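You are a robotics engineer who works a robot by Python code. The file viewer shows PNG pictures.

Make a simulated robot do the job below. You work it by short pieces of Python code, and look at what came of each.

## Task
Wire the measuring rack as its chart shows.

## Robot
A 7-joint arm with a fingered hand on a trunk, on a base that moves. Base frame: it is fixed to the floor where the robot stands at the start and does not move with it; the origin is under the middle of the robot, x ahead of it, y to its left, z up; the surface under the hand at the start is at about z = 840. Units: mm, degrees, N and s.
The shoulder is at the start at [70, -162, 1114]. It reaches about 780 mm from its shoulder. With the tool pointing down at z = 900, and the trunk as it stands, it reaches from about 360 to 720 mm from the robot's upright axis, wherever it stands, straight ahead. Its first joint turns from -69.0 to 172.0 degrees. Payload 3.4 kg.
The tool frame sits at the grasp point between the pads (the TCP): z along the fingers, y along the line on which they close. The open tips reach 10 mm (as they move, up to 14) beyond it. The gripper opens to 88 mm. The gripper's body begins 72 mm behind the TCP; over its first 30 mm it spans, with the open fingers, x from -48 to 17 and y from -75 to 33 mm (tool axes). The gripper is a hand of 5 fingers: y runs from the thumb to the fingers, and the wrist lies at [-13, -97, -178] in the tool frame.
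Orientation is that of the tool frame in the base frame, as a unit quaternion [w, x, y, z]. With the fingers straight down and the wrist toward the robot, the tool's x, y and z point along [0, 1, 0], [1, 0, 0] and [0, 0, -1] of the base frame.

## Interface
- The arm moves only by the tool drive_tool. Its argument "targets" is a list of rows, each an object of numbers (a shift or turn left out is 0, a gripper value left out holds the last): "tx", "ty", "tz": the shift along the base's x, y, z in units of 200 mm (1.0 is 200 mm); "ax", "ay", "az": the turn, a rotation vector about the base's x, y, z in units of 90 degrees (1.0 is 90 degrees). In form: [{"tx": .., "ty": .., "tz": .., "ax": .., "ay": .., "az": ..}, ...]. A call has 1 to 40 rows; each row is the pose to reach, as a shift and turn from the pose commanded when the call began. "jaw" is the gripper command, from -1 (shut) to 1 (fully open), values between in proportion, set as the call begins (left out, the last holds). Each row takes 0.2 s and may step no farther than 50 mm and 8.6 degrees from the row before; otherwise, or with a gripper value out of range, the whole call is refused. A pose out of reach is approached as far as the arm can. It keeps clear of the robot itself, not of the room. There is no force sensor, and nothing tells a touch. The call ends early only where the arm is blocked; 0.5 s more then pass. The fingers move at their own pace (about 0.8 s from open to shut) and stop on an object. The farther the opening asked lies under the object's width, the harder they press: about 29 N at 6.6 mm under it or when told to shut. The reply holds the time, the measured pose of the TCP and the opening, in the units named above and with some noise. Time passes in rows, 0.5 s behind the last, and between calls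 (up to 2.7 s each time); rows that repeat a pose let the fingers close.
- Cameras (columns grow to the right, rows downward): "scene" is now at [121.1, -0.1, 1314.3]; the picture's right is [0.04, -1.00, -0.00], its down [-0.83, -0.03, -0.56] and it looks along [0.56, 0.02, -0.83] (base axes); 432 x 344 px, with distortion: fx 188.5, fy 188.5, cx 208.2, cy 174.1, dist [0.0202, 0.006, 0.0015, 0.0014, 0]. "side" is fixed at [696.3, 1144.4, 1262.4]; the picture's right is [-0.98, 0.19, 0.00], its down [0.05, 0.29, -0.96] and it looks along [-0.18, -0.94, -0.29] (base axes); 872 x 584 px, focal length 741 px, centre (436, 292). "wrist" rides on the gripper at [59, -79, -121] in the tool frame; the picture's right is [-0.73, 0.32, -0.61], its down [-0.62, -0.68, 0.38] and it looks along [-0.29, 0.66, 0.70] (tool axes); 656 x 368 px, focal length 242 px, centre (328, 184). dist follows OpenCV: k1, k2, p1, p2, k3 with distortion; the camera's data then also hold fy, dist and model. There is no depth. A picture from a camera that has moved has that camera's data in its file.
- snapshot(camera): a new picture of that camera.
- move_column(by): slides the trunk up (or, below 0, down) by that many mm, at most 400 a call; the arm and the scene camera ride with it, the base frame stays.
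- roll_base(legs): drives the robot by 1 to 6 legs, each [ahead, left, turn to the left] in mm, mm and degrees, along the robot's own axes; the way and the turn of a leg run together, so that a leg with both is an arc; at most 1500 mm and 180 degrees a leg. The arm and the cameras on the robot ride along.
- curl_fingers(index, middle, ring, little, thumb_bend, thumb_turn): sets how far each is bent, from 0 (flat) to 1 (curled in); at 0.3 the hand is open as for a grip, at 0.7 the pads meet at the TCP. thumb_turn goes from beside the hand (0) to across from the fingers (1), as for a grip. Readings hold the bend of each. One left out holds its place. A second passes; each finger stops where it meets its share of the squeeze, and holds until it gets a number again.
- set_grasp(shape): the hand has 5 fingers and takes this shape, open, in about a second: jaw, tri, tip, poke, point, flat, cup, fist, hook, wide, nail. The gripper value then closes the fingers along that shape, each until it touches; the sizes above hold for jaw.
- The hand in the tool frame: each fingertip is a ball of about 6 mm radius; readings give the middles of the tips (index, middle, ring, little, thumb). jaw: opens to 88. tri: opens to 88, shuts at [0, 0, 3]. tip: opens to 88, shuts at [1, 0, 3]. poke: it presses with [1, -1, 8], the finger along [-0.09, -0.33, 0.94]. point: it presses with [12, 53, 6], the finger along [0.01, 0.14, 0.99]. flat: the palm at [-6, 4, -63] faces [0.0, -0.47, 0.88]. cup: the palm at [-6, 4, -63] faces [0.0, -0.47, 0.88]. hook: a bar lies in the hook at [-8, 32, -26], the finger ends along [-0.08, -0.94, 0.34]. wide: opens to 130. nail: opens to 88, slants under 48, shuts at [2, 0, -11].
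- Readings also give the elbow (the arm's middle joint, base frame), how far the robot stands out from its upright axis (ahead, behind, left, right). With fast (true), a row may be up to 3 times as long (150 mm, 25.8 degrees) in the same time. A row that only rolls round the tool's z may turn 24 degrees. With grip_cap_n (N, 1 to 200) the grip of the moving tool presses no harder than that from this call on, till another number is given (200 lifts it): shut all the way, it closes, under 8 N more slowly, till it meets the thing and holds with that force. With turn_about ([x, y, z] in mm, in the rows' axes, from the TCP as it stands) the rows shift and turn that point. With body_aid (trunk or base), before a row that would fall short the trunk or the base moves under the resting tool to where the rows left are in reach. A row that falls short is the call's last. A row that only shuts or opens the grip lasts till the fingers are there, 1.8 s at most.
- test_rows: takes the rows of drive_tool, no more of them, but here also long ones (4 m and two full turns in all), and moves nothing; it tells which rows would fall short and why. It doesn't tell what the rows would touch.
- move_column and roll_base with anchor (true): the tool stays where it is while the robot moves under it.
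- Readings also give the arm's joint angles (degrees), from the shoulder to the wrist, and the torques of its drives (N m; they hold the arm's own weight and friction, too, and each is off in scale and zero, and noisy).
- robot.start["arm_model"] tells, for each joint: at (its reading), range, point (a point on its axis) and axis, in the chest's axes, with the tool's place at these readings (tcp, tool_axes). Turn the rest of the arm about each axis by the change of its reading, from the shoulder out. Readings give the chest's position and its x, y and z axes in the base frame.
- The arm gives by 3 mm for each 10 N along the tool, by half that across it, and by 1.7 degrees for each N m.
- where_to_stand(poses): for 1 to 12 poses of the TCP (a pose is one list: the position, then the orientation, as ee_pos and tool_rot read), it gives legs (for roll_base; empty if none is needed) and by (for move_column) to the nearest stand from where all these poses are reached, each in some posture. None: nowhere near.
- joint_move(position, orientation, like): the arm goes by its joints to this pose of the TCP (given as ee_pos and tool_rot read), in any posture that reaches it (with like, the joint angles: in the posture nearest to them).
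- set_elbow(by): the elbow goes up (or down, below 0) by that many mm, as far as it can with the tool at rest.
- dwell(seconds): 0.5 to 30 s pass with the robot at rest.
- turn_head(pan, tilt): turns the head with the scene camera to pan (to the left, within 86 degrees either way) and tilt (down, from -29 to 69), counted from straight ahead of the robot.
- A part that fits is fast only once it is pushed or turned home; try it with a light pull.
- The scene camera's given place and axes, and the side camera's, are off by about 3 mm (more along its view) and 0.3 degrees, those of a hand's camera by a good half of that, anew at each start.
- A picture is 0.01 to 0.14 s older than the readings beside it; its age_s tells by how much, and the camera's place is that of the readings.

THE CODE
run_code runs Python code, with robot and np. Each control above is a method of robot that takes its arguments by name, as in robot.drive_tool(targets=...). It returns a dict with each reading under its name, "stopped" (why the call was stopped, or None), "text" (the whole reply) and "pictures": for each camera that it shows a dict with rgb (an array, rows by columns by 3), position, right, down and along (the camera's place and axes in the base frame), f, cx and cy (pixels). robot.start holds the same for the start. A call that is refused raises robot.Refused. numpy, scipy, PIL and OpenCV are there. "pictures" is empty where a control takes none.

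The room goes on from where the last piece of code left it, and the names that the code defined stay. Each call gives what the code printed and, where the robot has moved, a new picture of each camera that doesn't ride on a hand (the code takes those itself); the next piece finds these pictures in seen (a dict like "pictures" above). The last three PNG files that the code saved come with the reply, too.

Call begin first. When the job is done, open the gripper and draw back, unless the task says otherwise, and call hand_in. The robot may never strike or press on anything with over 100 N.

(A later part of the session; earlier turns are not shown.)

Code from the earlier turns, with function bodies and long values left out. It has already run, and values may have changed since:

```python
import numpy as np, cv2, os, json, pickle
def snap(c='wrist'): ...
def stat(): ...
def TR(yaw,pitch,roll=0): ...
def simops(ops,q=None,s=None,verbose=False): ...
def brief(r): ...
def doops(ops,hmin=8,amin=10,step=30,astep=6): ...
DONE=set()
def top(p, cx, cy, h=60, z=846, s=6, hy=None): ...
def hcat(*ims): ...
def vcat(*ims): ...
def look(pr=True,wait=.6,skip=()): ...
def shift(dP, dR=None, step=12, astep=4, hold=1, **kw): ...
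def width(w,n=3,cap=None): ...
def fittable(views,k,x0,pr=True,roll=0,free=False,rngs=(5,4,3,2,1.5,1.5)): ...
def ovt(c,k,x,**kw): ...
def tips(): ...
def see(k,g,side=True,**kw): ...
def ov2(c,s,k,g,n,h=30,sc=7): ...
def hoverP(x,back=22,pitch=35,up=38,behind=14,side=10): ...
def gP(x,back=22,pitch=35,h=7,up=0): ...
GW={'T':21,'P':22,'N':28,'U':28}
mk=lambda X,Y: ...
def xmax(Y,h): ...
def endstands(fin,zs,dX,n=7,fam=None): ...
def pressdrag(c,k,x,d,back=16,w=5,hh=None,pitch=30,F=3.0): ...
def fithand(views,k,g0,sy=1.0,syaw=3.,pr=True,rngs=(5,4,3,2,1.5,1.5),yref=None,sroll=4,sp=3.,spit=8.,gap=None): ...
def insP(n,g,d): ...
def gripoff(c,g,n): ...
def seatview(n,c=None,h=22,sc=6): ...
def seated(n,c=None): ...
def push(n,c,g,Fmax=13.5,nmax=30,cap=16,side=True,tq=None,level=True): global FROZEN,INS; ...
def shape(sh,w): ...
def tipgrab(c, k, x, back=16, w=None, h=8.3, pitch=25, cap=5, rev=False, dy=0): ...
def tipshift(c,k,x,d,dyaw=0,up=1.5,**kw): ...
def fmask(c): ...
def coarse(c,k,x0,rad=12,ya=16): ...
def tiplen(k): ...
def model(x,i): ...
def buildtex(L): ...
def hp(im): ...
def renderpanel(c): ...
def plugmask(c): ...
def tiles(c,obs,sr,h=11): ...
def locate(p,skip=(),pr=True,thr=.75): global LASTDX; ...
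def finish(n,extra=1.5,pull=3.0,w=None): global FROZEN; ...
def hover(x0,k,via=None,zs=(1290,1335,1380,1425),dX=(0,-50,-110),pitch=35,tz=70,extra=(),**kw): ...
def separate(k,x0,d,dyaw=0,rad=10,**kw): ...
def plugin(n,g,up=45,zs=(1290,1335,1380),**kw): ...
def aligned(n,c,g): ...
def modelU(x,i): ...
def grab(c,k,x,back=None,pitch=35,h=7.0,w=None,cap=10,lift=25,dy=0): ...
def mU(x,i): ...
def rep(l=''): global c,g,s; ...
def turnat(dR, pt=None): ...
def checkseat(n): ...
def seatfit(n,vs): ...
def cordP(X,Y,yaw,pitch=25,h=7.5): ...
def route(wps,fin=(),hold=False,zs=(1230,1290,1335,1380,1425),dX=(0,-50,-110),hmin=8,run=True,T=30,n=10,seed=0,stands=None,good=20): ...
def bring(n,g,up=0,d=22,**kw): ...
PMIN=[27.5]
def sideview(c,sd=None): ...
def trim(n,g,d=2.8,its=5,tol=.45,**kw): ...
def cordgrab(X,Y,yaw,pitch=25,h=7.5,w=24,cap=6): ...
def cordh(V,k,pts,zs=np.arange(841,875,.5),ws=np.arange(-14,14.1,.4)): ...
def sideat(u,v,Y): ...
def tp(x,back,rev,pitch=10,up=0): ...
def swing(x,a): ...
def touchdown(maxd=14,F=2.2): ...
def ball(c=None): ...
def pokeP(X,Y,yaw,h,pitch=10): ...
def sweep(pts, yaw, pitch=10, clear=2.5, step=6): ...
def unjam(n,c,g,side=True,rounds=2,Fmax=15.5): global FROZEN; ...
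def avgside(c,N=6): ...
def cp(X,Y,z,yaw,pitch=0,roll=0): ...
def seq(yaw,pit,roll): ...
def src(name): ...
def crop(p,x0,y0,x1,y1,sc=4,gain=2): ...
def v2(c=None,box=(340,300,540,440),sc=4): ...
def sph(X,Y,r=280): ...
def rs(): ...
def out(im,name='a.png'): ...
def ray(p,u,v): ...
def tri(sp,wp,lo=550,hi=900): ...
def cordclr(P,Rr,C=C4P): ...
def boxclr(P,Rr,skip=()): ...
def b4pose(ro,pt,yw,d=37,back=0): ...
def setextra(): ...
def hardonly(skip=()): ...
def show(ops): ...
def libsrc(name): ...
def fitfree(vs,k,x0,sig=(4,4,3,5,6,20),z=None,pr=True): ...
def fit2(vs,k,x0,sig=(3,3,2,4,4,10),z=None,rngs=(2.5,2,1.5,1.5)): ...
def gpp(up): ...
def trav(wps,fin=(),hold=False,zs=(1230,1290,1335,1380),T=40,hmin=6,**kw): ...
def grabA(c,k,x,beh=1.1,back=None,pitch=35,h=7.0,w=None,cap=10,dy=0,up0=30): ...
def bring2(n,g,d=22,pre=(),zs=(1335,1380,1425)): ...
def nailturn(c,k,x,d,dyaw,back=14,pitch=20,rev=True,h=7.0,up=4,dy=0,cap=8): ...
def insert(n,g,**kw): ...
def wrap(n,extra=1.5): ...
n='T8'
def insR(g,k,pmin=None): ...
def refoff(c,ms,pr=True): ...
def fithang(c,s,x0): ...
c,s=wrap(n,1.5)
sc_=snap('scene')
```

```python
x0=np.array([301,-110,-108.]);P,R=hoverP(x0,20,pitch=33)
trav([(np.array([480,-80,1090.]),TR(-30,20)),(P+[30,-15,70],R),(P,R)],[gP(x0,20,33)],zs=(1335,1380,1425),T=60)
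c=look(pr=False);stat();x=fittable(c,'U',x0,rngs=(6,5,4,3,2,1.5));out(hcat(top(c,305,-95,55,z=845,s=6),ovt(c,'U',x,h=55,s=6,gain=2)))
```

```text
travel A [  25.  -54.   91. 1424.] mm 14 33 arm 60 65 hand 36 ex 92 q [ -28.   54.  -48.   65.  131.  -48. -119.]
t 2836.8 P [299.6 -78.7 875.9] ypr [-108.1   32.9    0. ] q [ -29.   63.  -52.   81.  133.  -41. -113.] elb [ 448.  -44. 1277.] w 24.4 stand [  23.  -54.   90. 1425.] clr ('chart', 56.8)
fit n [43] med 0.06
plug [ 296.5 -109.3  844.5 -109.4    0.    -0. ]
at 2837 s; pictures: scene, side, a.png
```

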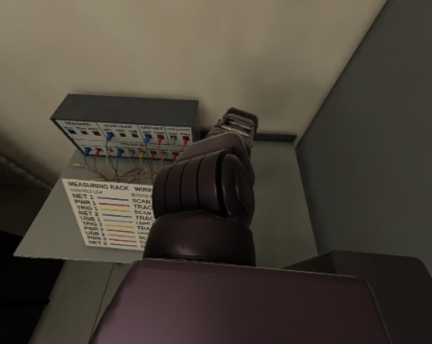

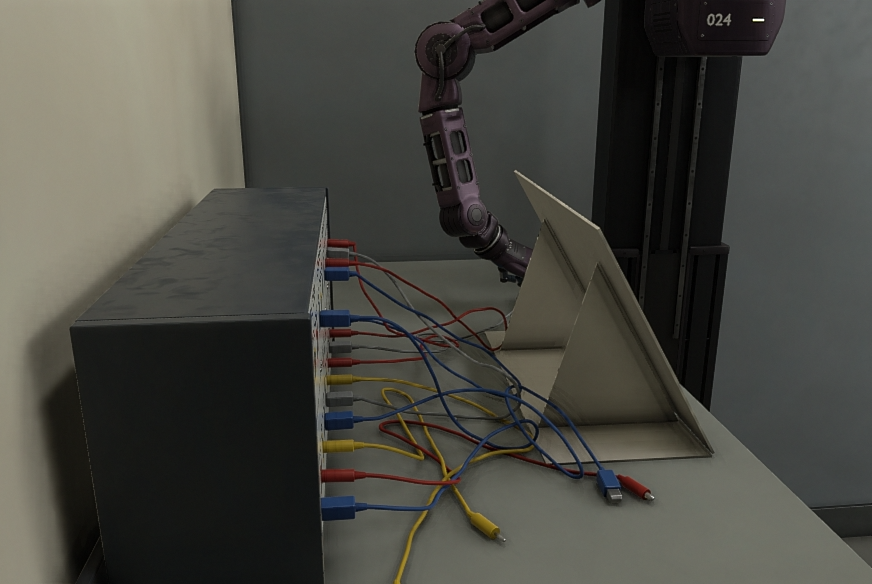

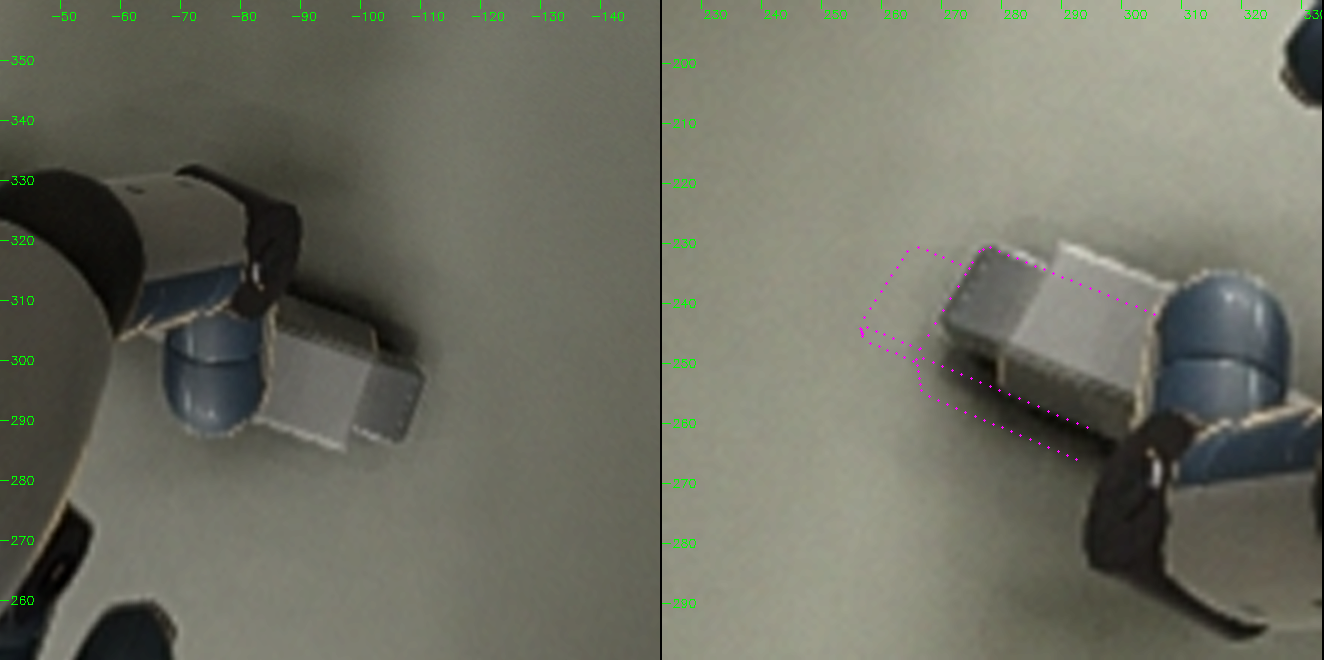

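```python
shift([-4,14,0]);c=look(pr=False);x=fittable(c,'U',[295.5,-100,-110],rngs=(4,3,2,1.5));i0=ovt(c,'U',x,h=45,s=5,gain=2)
assert np.hypot(x[0]-295.5,x[1]+100)<3
c,g,im=grab(c,'U',x,pitch=33,h=6.6);out(hcat(i0,im))
```

```text
fit n [113] med 0.23
plug [ 296.8 -101.3  844.5 -109.2   -0.     0. ]
down err [-0.9 -1.1 -1.5] F [-0.   0.5 -2.3]
hold [ 18.9  -0.6   1.1  -0.3   4.1 -13.1] (12.4, [2.9, 10.2, -9.7], [2.2, -14.4, -10.7])
at 2847 s; pictures: scene, side, a.png
```

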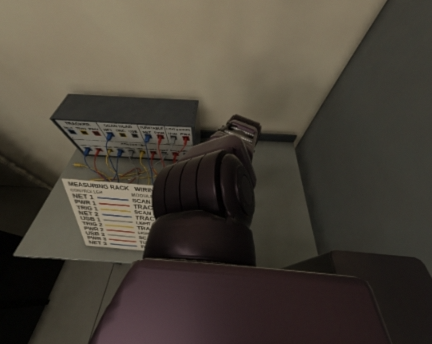

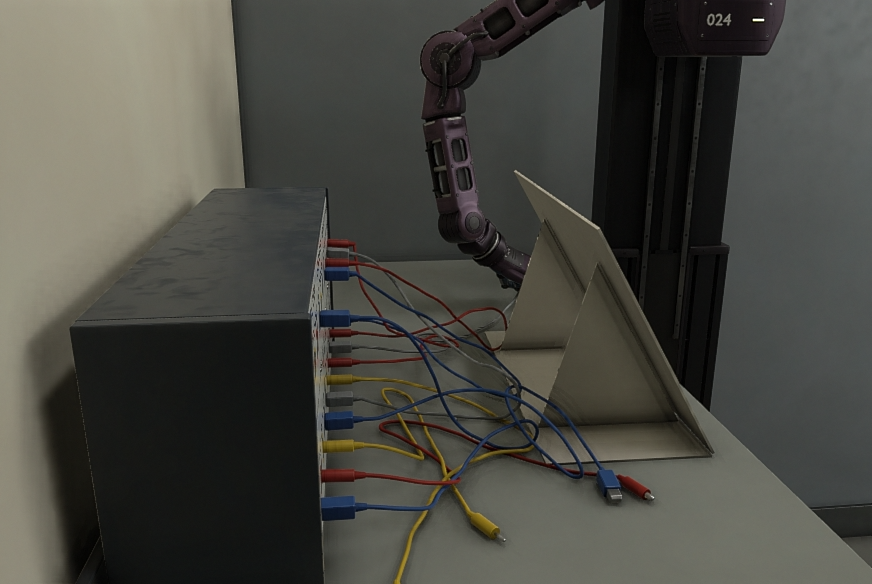

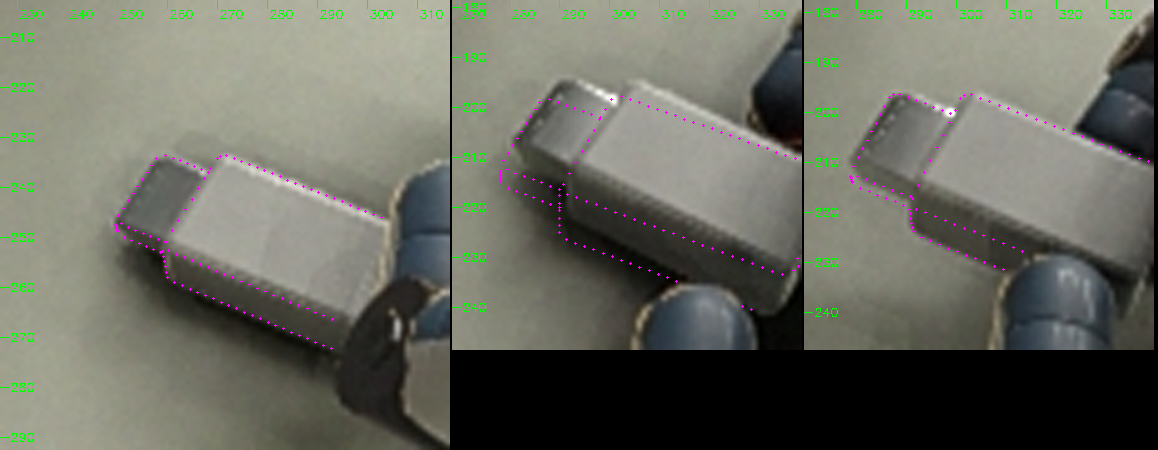

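```python
n='T6';g[5]=0
ops=[('go',([380,-90,930],TR(-85,32)),([470,-60,1000],TR(-40,28)),([500,0,1070],TR(0,24)))];print(brief(simops(ops)))
doops(ops,step=15,astep=6)
c,s,g=see('U',g,sroll=1.5,rngs=(4,3,2,1.5));print(g.round(1),tips());stat()
out(hcat(ov2(c,s,'U',g,n),crop(avgside(c,3),320,170,560,400,4,1.8)))
```

```text
{'ok': True, 'mm': 19, 'arm': 52, 'hand': 42, 'leg': 999, 'q': array([ -23.,  106.,  -54.,  125.,   63.,  -61., -126.]), 'me': 19, 's': array([  24.,  -55.,   90., 1425.])}
[21.  -0.1 -1.9 -1.7 13.8  2.4] (12.5, [2.9, 10.2, -9.7], [2.2, -13.8, -12.8])
t 2853.4 P [ 499.3   -0.1 1070.4] ypr [-0.1 23.8  0.1] q [ -24.  106.  -54.  126.   63.  -62. -126.] elb [ 484.   59. 1477.] w 12.5 stand [  24.  -55.   90. 1423.] clr ('chart', 82.1)
at 2853 s; pictures: scene, side, a.png
```

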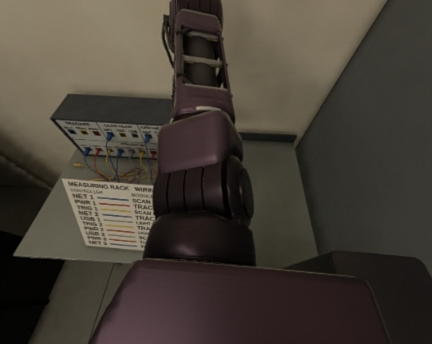

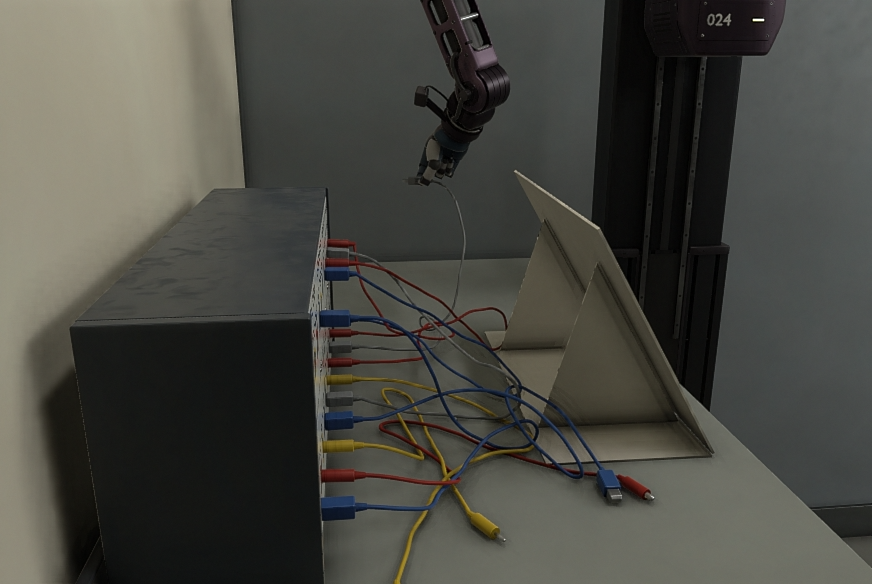

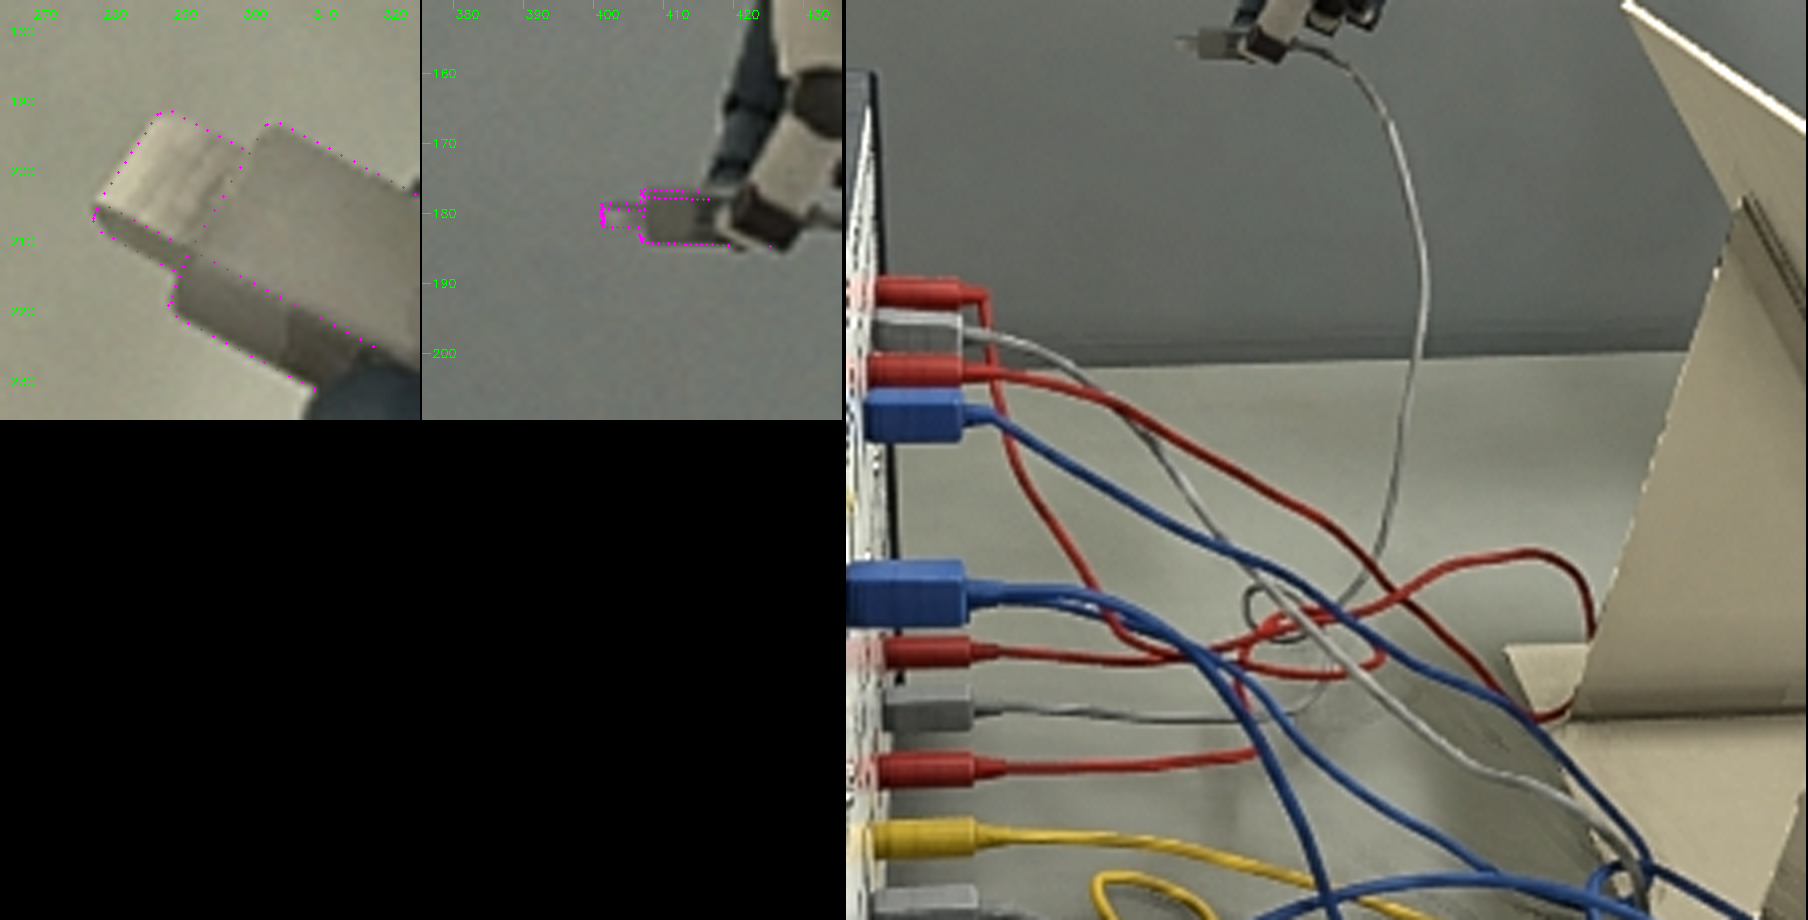

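```python
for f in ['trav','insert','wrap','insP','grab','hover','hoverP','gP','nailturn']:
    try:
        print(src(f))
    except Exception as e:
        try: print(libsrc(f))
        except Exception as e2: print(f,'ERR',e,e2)
print(n,g,PMIN,DONE)
stat()
```

```text
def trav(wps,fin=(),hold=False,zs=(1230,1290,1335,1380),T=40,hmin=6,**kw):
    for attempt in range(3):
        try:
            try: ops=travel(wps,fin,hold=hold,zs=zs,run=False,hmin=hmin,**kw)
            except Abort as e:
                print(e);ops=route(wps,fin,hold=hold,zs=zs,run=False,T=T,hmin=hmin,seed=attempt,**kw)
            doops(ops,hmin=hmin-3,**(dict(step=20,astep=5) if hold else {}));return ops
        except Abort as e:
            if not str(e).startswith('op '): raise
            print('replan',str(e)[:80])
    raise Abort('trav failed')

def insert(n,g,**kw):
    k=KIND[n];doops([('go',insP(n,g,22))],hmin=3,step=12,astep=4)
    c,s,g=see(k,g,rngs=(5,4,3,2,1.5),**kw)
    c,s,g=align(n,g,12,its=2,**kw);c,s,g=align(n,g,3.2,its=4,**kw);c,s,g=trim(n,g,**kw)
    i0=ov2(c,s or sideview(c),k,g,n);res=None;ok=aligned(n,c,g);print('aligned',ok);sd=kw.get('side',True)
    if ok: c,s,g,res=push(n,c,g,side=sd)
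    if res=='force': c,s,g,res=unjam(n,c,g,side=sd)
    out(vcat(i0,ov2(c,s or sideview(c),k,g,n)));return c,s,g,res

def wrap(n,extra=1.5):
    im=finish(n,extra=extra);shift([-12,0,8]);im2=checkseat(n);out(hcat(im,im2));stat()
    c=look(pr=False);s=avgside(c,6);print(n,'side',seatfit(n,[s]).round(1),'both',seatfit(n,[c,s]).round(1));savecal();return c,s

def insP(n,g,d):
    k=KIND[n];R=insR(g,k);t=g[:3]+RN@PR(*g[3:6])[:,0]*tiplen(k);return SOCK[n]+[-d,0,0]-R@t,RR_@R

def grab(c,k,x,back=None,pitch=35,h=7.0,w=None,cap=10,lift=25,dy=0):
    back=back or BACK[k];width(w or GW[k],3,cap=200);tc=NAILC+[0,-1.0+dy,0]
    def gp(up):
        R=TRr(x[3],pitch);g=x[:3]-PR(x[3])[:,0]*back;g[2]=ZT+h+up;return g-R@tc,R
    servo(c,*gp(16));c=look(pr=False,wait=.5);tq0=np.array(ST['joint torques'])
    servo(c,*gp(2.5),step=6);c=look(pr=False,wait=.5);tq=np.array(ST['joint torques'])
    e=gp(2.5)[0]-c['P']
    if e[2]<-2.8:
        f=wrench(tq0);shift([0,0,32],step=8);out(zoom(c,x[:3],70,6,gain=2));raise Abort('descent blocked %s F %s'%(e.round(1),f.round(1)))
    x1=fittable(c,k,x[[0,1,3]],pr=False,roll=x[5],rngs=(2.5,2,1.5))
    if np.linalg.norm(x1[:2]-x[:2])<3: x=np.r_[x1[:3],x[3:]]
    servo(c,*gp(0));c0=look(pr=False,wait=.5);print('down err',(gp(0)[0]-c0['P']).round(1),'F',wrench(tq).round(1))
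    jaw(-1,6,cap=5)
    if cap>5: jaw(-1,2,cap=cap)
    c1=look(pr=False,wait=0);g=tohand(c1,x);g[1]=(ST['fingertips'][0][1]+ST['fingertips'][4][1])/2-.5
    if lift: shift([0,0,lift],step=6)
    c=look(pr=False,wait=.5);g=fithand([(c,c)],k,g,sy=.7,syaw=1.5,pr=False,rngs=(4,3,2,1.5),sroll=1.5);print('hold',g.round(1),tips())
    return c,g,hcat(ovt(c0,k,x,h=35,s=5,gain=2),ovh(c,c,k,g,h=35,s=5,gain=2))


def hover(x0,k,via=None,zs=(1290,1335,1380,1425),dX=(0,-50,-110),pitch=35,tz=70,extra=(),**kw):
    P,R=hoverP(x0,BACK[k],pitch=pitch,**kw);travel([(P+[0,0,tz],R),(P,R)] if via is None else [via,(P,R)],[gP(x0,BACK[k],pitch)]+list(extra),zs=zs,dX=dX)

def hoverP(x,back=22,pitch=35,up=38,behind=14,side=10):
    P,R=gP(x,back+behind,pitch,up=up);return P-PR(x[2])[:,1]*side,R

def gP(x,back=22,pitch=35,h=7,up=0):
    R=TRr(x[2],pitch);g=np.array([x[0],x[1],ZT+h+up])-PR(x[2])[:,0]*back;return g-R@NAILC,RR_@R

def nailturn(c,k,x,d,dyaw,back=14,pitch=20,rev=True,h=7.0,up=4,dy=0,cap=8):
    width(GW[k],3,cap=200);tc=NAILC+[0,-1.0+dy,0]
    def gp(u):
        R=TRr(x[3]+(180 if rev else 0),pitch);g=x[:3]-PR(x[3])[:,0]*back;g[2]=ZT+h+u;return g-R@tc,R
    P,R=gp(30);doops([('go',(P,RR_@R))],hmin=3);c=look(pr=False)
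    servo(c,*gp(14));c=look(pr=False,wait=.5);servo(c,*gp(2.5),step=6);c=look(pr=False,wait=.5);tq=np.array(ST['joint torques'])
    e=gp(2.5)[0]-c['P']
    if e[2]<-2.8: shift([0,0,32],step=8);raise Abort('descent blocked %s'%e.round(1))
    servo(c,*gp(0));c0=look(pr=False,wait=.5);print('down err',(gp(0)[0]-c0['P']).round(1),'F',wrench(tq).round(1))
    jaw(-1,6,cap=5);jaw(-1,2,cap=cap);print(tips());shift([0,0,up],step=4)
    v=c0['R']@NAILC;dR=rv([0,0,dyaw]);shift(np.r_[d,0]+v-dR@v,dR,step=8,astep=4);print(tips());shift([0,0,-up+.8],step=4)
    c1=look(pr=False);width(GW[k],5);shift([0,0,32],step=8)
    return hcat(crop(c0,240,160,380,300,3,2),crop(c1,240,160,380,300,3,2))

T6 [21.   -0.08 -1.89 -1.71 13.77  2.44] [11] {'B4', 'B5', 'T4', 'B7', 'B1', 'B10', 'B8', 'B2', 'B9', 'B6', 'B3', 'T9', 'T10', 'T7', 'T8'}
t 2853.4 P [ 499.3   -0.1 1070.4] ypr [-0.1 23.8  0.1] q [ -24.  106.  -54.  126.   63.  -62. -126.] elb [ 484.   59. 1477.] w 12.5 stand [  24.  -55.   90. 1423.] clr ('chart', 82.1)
at 2853 s; pictures: none, as the robot has not moved
```

```python
P,R=insP(n,g,22)
print(P)
ops=trav([(np.array([500,120,1110.]),TR(0,22)),(np.array([510,250,1105.]),R)],[(P,R),insP(n,g,-12)],hold=True,zs=(1380,1425))
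stat();c=look(pr=False);s=sideview(c)
print(tips())
out(hcat(crop(c,0,0,656,368,1.3,1.5),crop(s,300,120,872,500,1.3,1.5)))
```

```text
[ 595.26  366.81 1004.7 ]
travel C [  25.  476.   90. 1423.] mm 16 28 arm 83 73 hand 60 ex 0 q [ -30.   92.  -77.   86.   61.  -25. -144.]
t 2867.8 P [ 509.5  251.  1105.6] ypr [ 1.4 20.9 -2.1] q [ -38.   97. -101.  117.  -12.  -39.  -67.] elb [ 491.  540. 1435.] w 12.1 stand [  25.  473.   90. 1424.] clr ('chart', 122.0)
(12.1, [1.4, 10.5, -9.6], [2.4, -14.7, -11.2])
at 2869 s; pictures: scene, side, a.png
```

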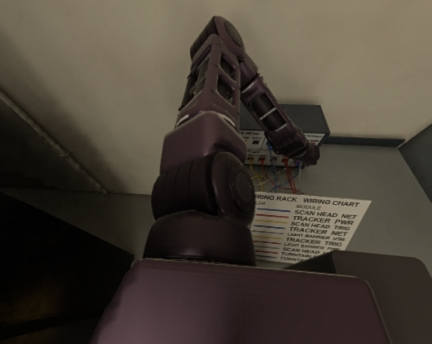

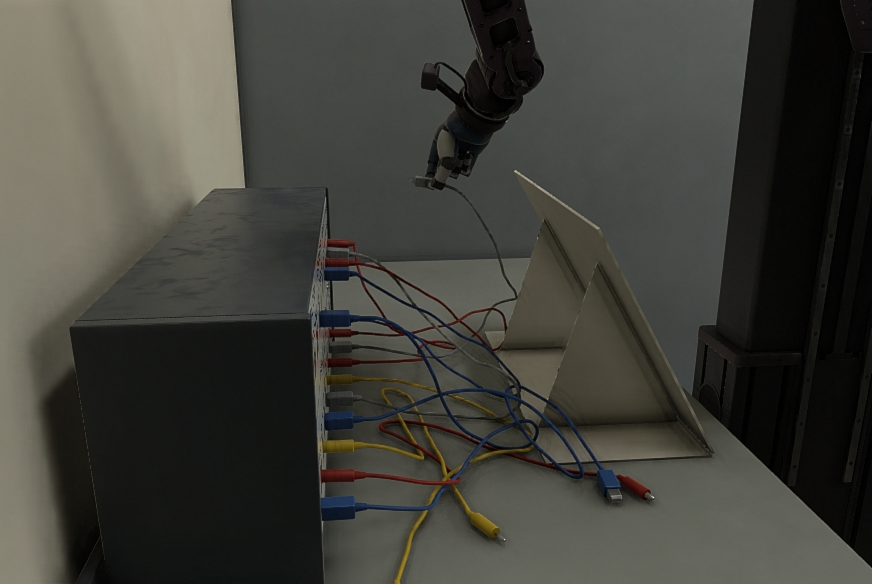

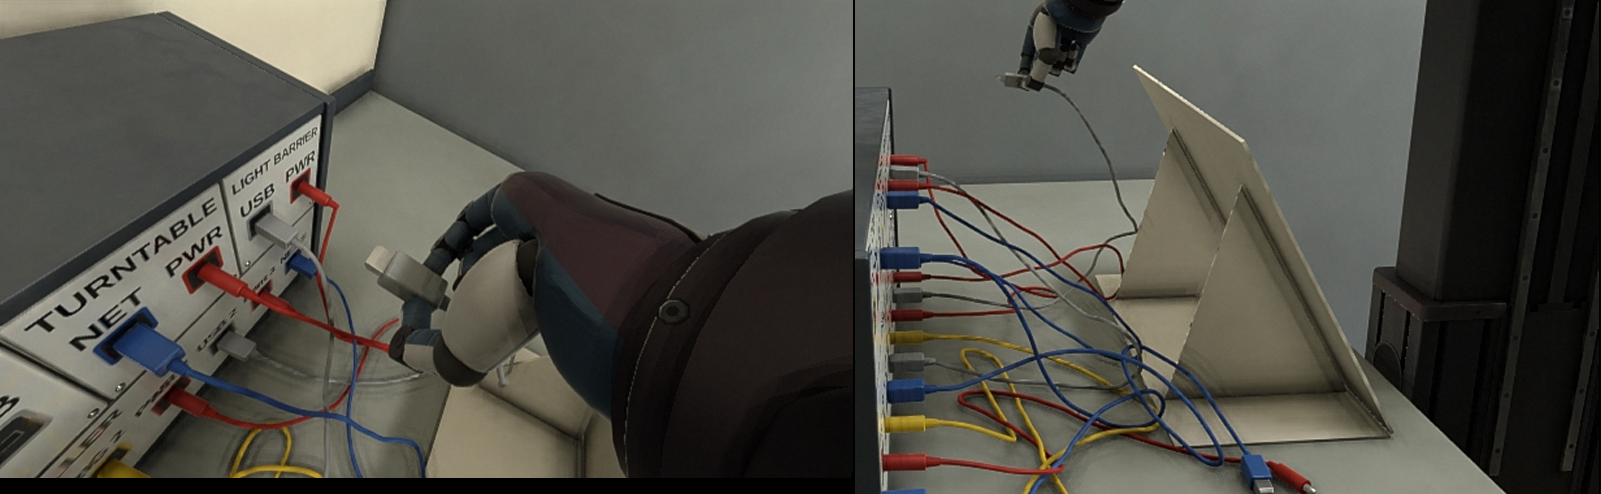

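```python
P,R=insP(n,g,22)
doops([('go',(np.array([520,340,1085.]),R)),('go',(np.array([550,367,1050.]),R))],hmin=3,step=15,astep=4)
stat();c=look(pr=False);s=sideview(c)
print(tips())
out(hcat(crop(c,0,0,656,368,1.3,1.5),crop(s,300,160,620,460,2.5,1.5)))
```

```text
t 2871.8 P [ 549.5  366.  1049.1] ypr [ 1.8 21.5 -2. ] q [ -40.  102.  -72.  113.   32.  -34. -108.] elb [ 494.  571. 1446.] w 12.1 stand [  25.  472.   90. 1426.] clr ('chart', 95.4)
(12.1, [1.4, 10.5, -9.6], [2.4, -14.7, -11.2])
at 2872 s; pictures: scene, side, a.png
```

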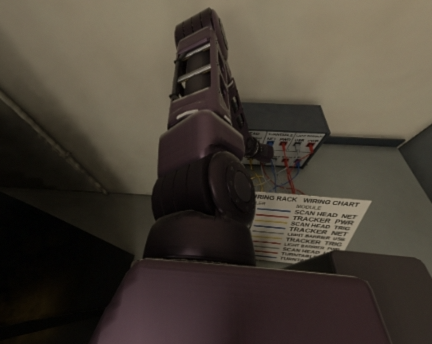

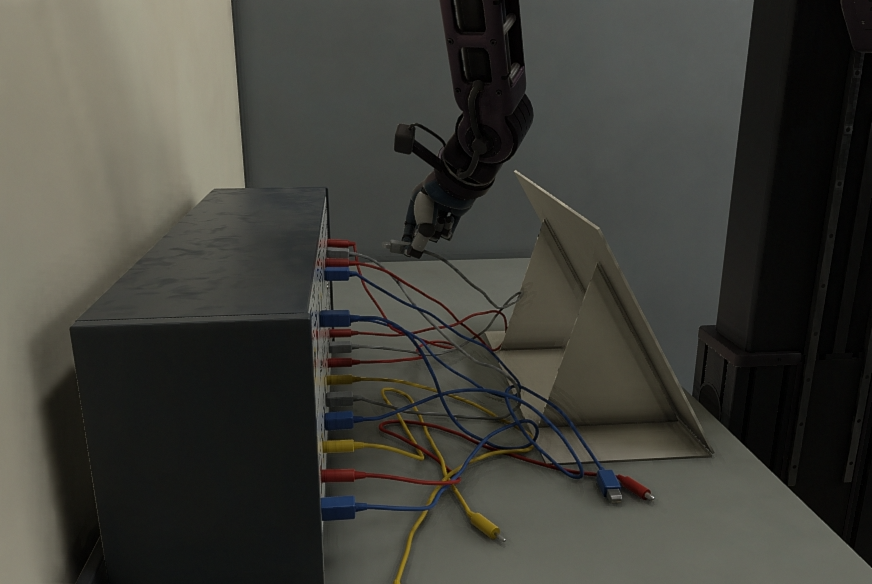

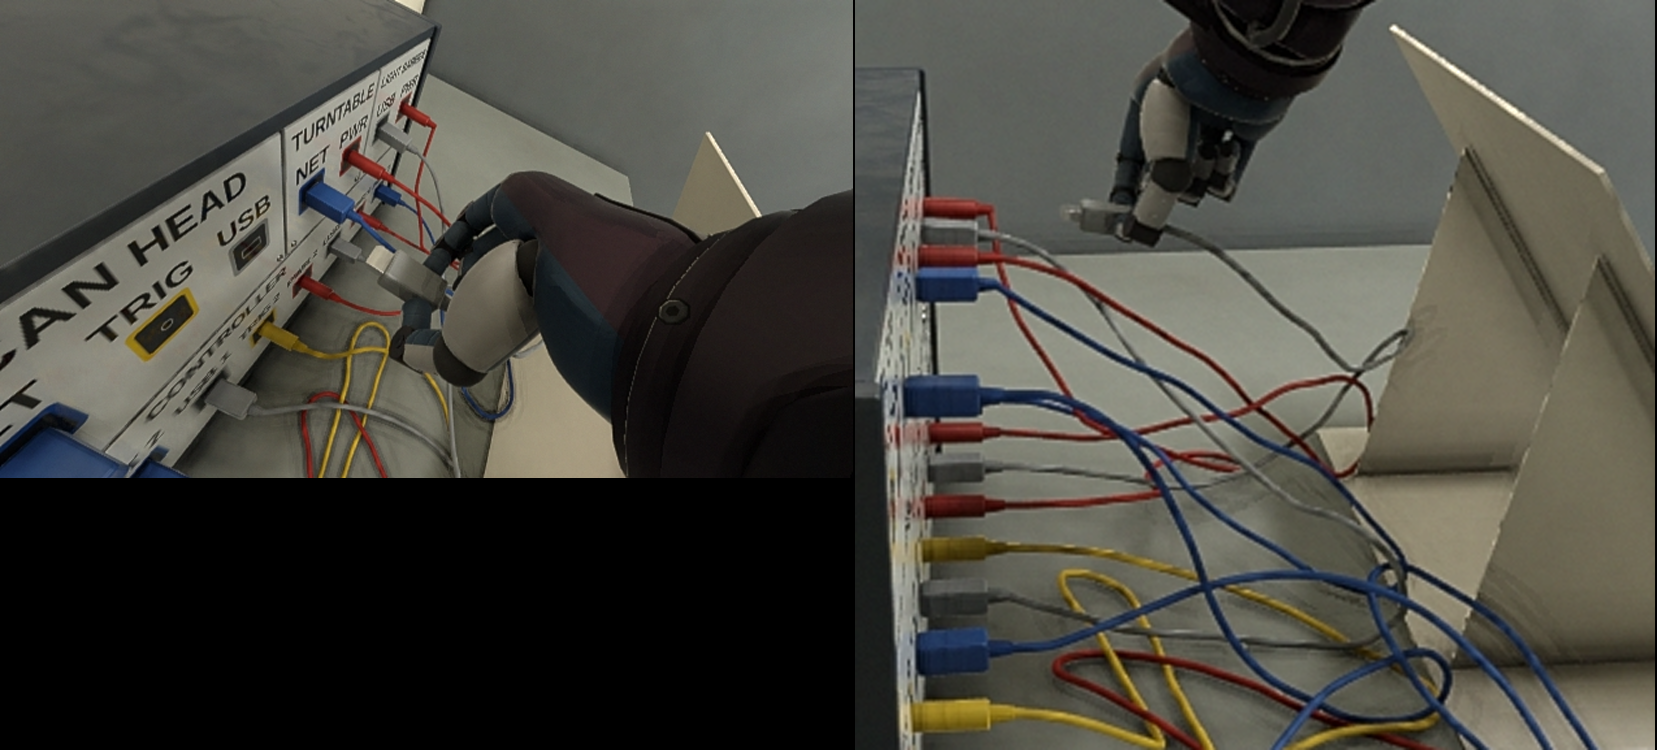

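```python
doops([('go',insP(n,g,22))],hmin=3,step=12,astep=4)
stat();c,s,g=see('U',g,rngs=(5,4,3,2,1.5))
print(tips(),g)
out(vcat(hcat(crop(c,0,0,656,368,1.3,1.5),crop(s,300,160,620,460,2.5,1.5)),ov2(c,s,'U',g,n)))
```

```text
t 2874.0 P [ 596.9  366.9 1005.4] ypr [ 1.3 20.8 -2. ] q [ -42.   94.  -65.   95.   50.  -30. -130.] elb [ 496.  548. 1414.] w 11.8 stand [  25.  472.   90. 1426.] clr ('rack', 103.3)
(11.8, [2.7, 11.0, -10.3], [2.4, -14.4, -11.0]) [23.22 -1.15 -5.77 -1.03 23.93  3.38]
at 2875 s; pictures: scene, side, a.png
```

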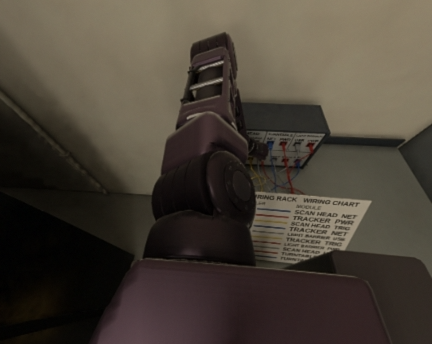

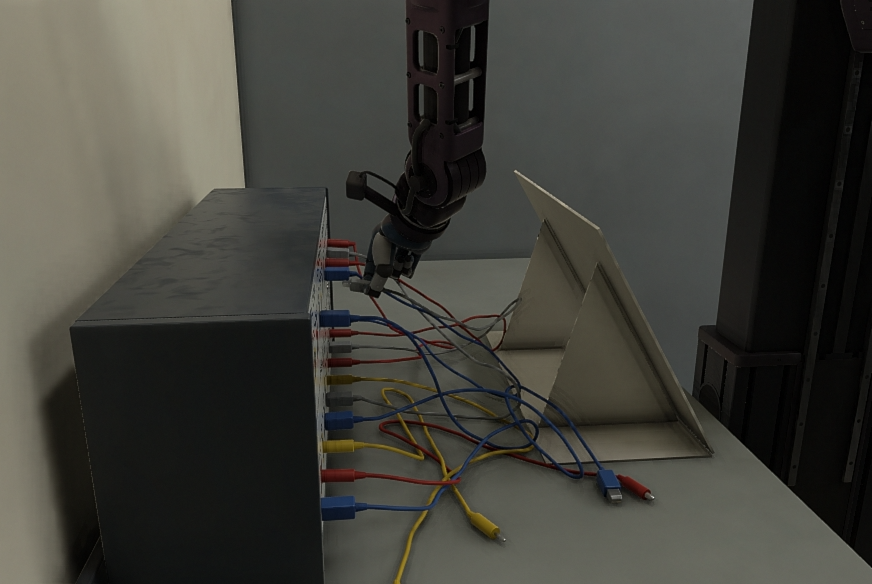

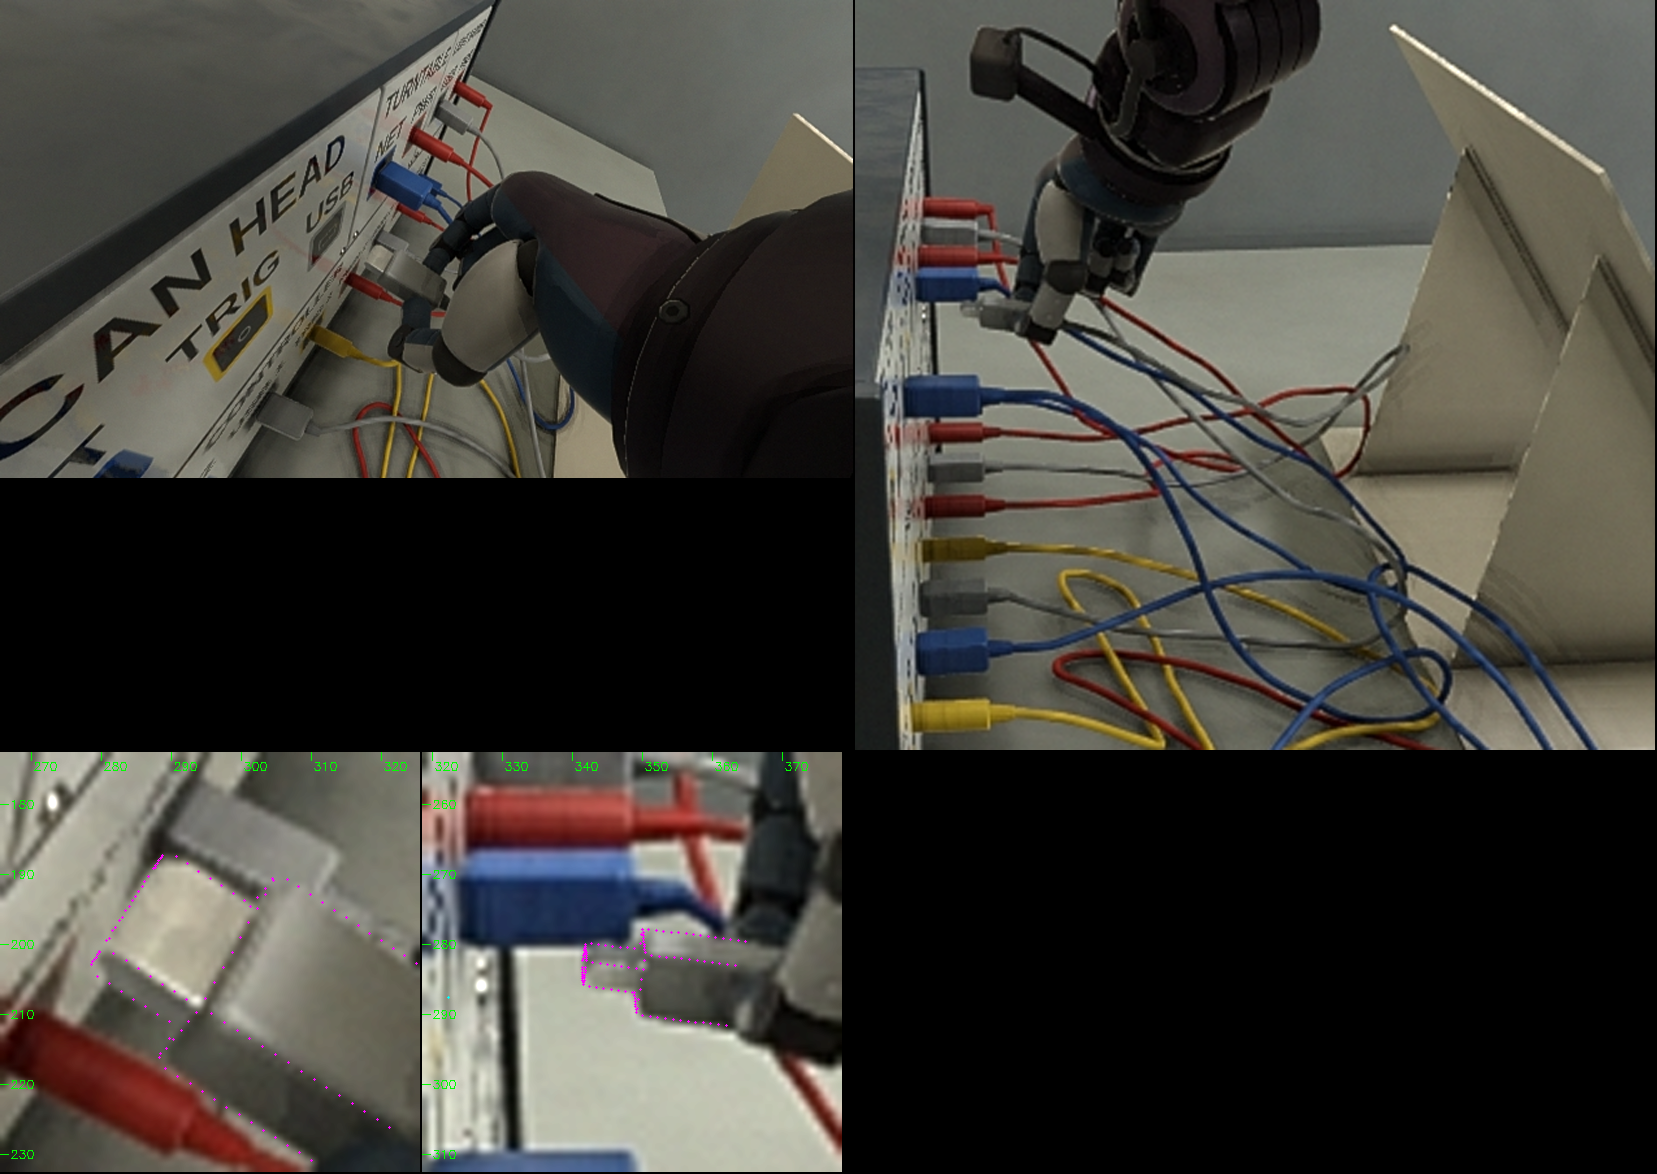

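```python
s=avgside(c,8)
out(vcat(crop(s,420,270,560,380,8,1.8),crop(c,330,100,520,368,3,1.8)))
```

```text
at 2875 s; pictures: a.png
```

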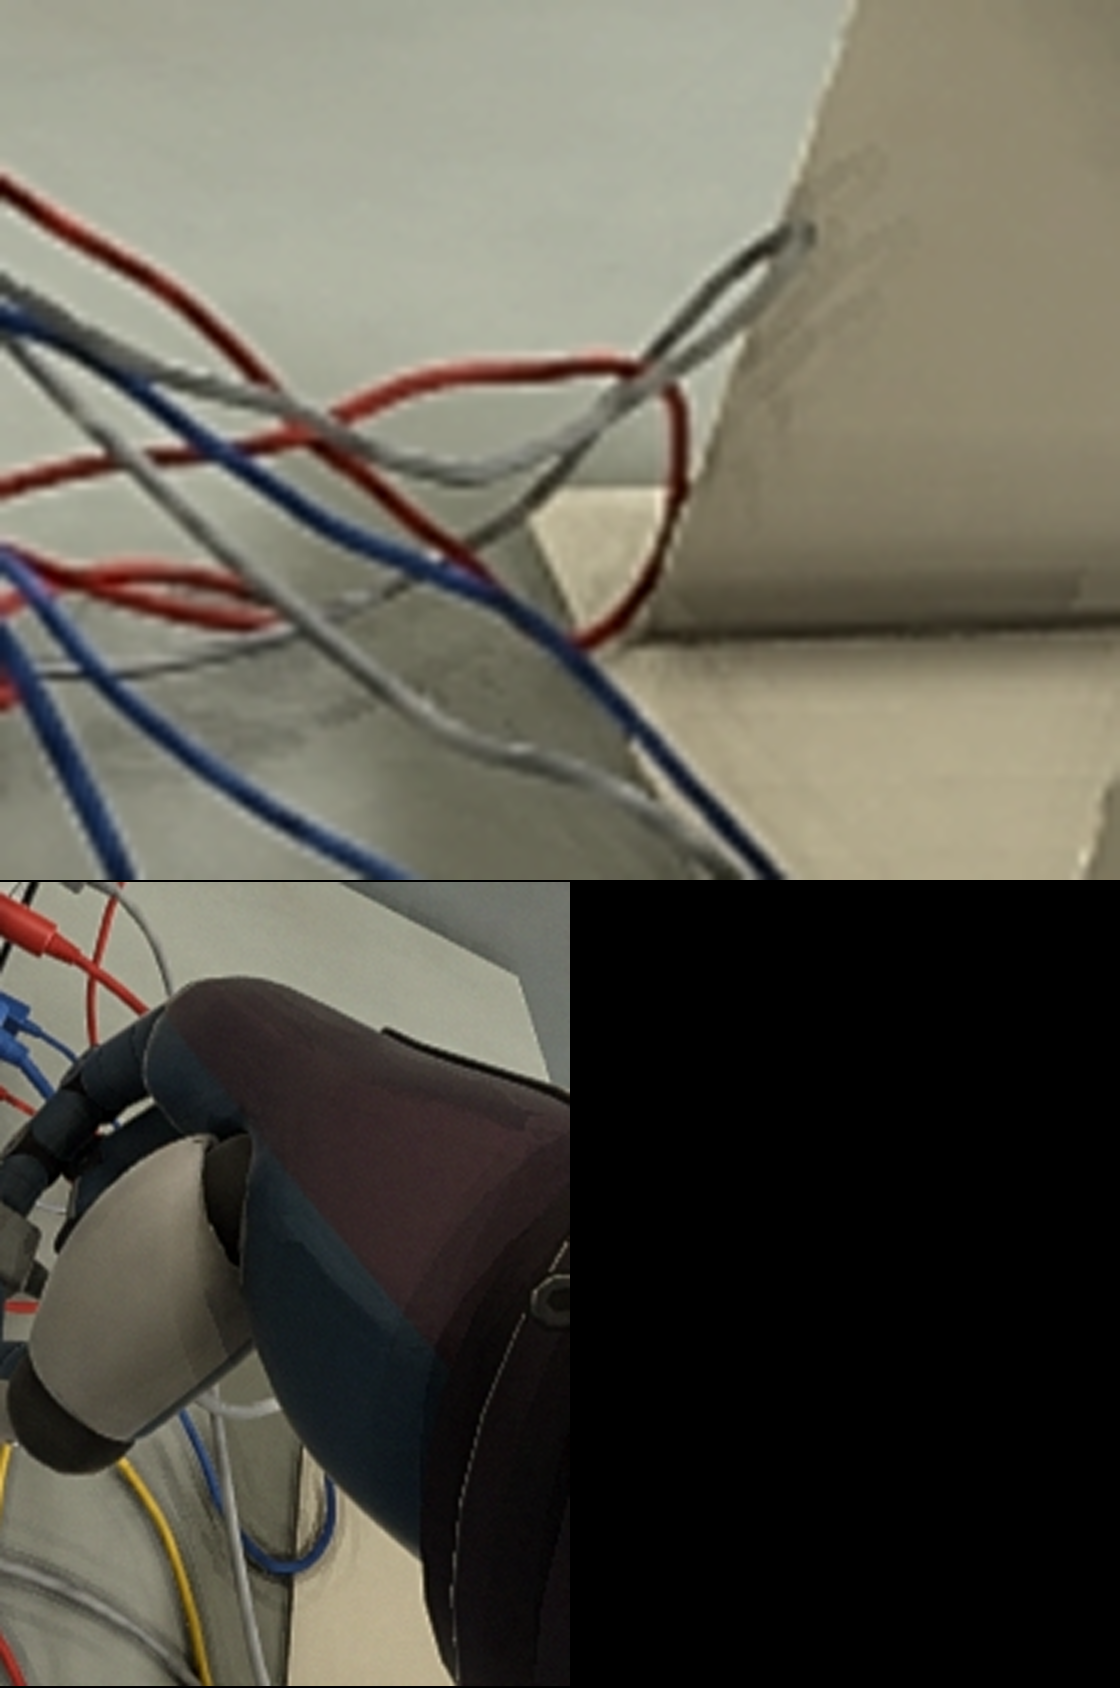

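```python
c,s,g,res=insert(n,g);print(res,g,tips());stat()
```

```text
T6 tip [-12.3   0.2  -0. ] ang [ 0.4  0.7 -0.7] g [23.2 -1.1 -5.9 -1.4 24.1  5.1] loc 41 cam gap 13.2
T6 tip [-3.1  2.2  0.1] ang [0.5 1.7 1. ] g [25.5 -1.1 -6.2 -2.1 25.8  2.3] loc 0 cam gap 5.5
  e [[0.3, -1.9, -0.4], [0.3, -2.1, -0.4]] 0
  e [[0.4, -1.5, -0.3], [0.4, -1.6, -0.4]] 0
  e [[-1.1, 0.6, 0.4], [-1.1, -0.4, 0.1]] 0
  e [[-0.6, -1.3, -0.6], [-0.6, -1.1, -0.9]] 0
  e [[0.6, 2.3, 0.3], [0.5, 2.8, 1.3]] 0
aligned False
None [26.02 -0.3  -5.06 -2.14 25.97  0.75] (12.2, [3.1, 11.4, -9.6], [1.7, -15.4, -12.3])
t 2891.4 P [ 609.5  364.3 1001.5] ypr [ 2.3 10.9 -0.5] q [ -45.   94.  -65.   86.   81.  -18. -167.] elb [ 493.  547. 1416.] w 12.2 stand [  25.  472.   90. 1426.] clr ('rack', 76.1)
at 2891 s; pictures: scene, side, a.png
```

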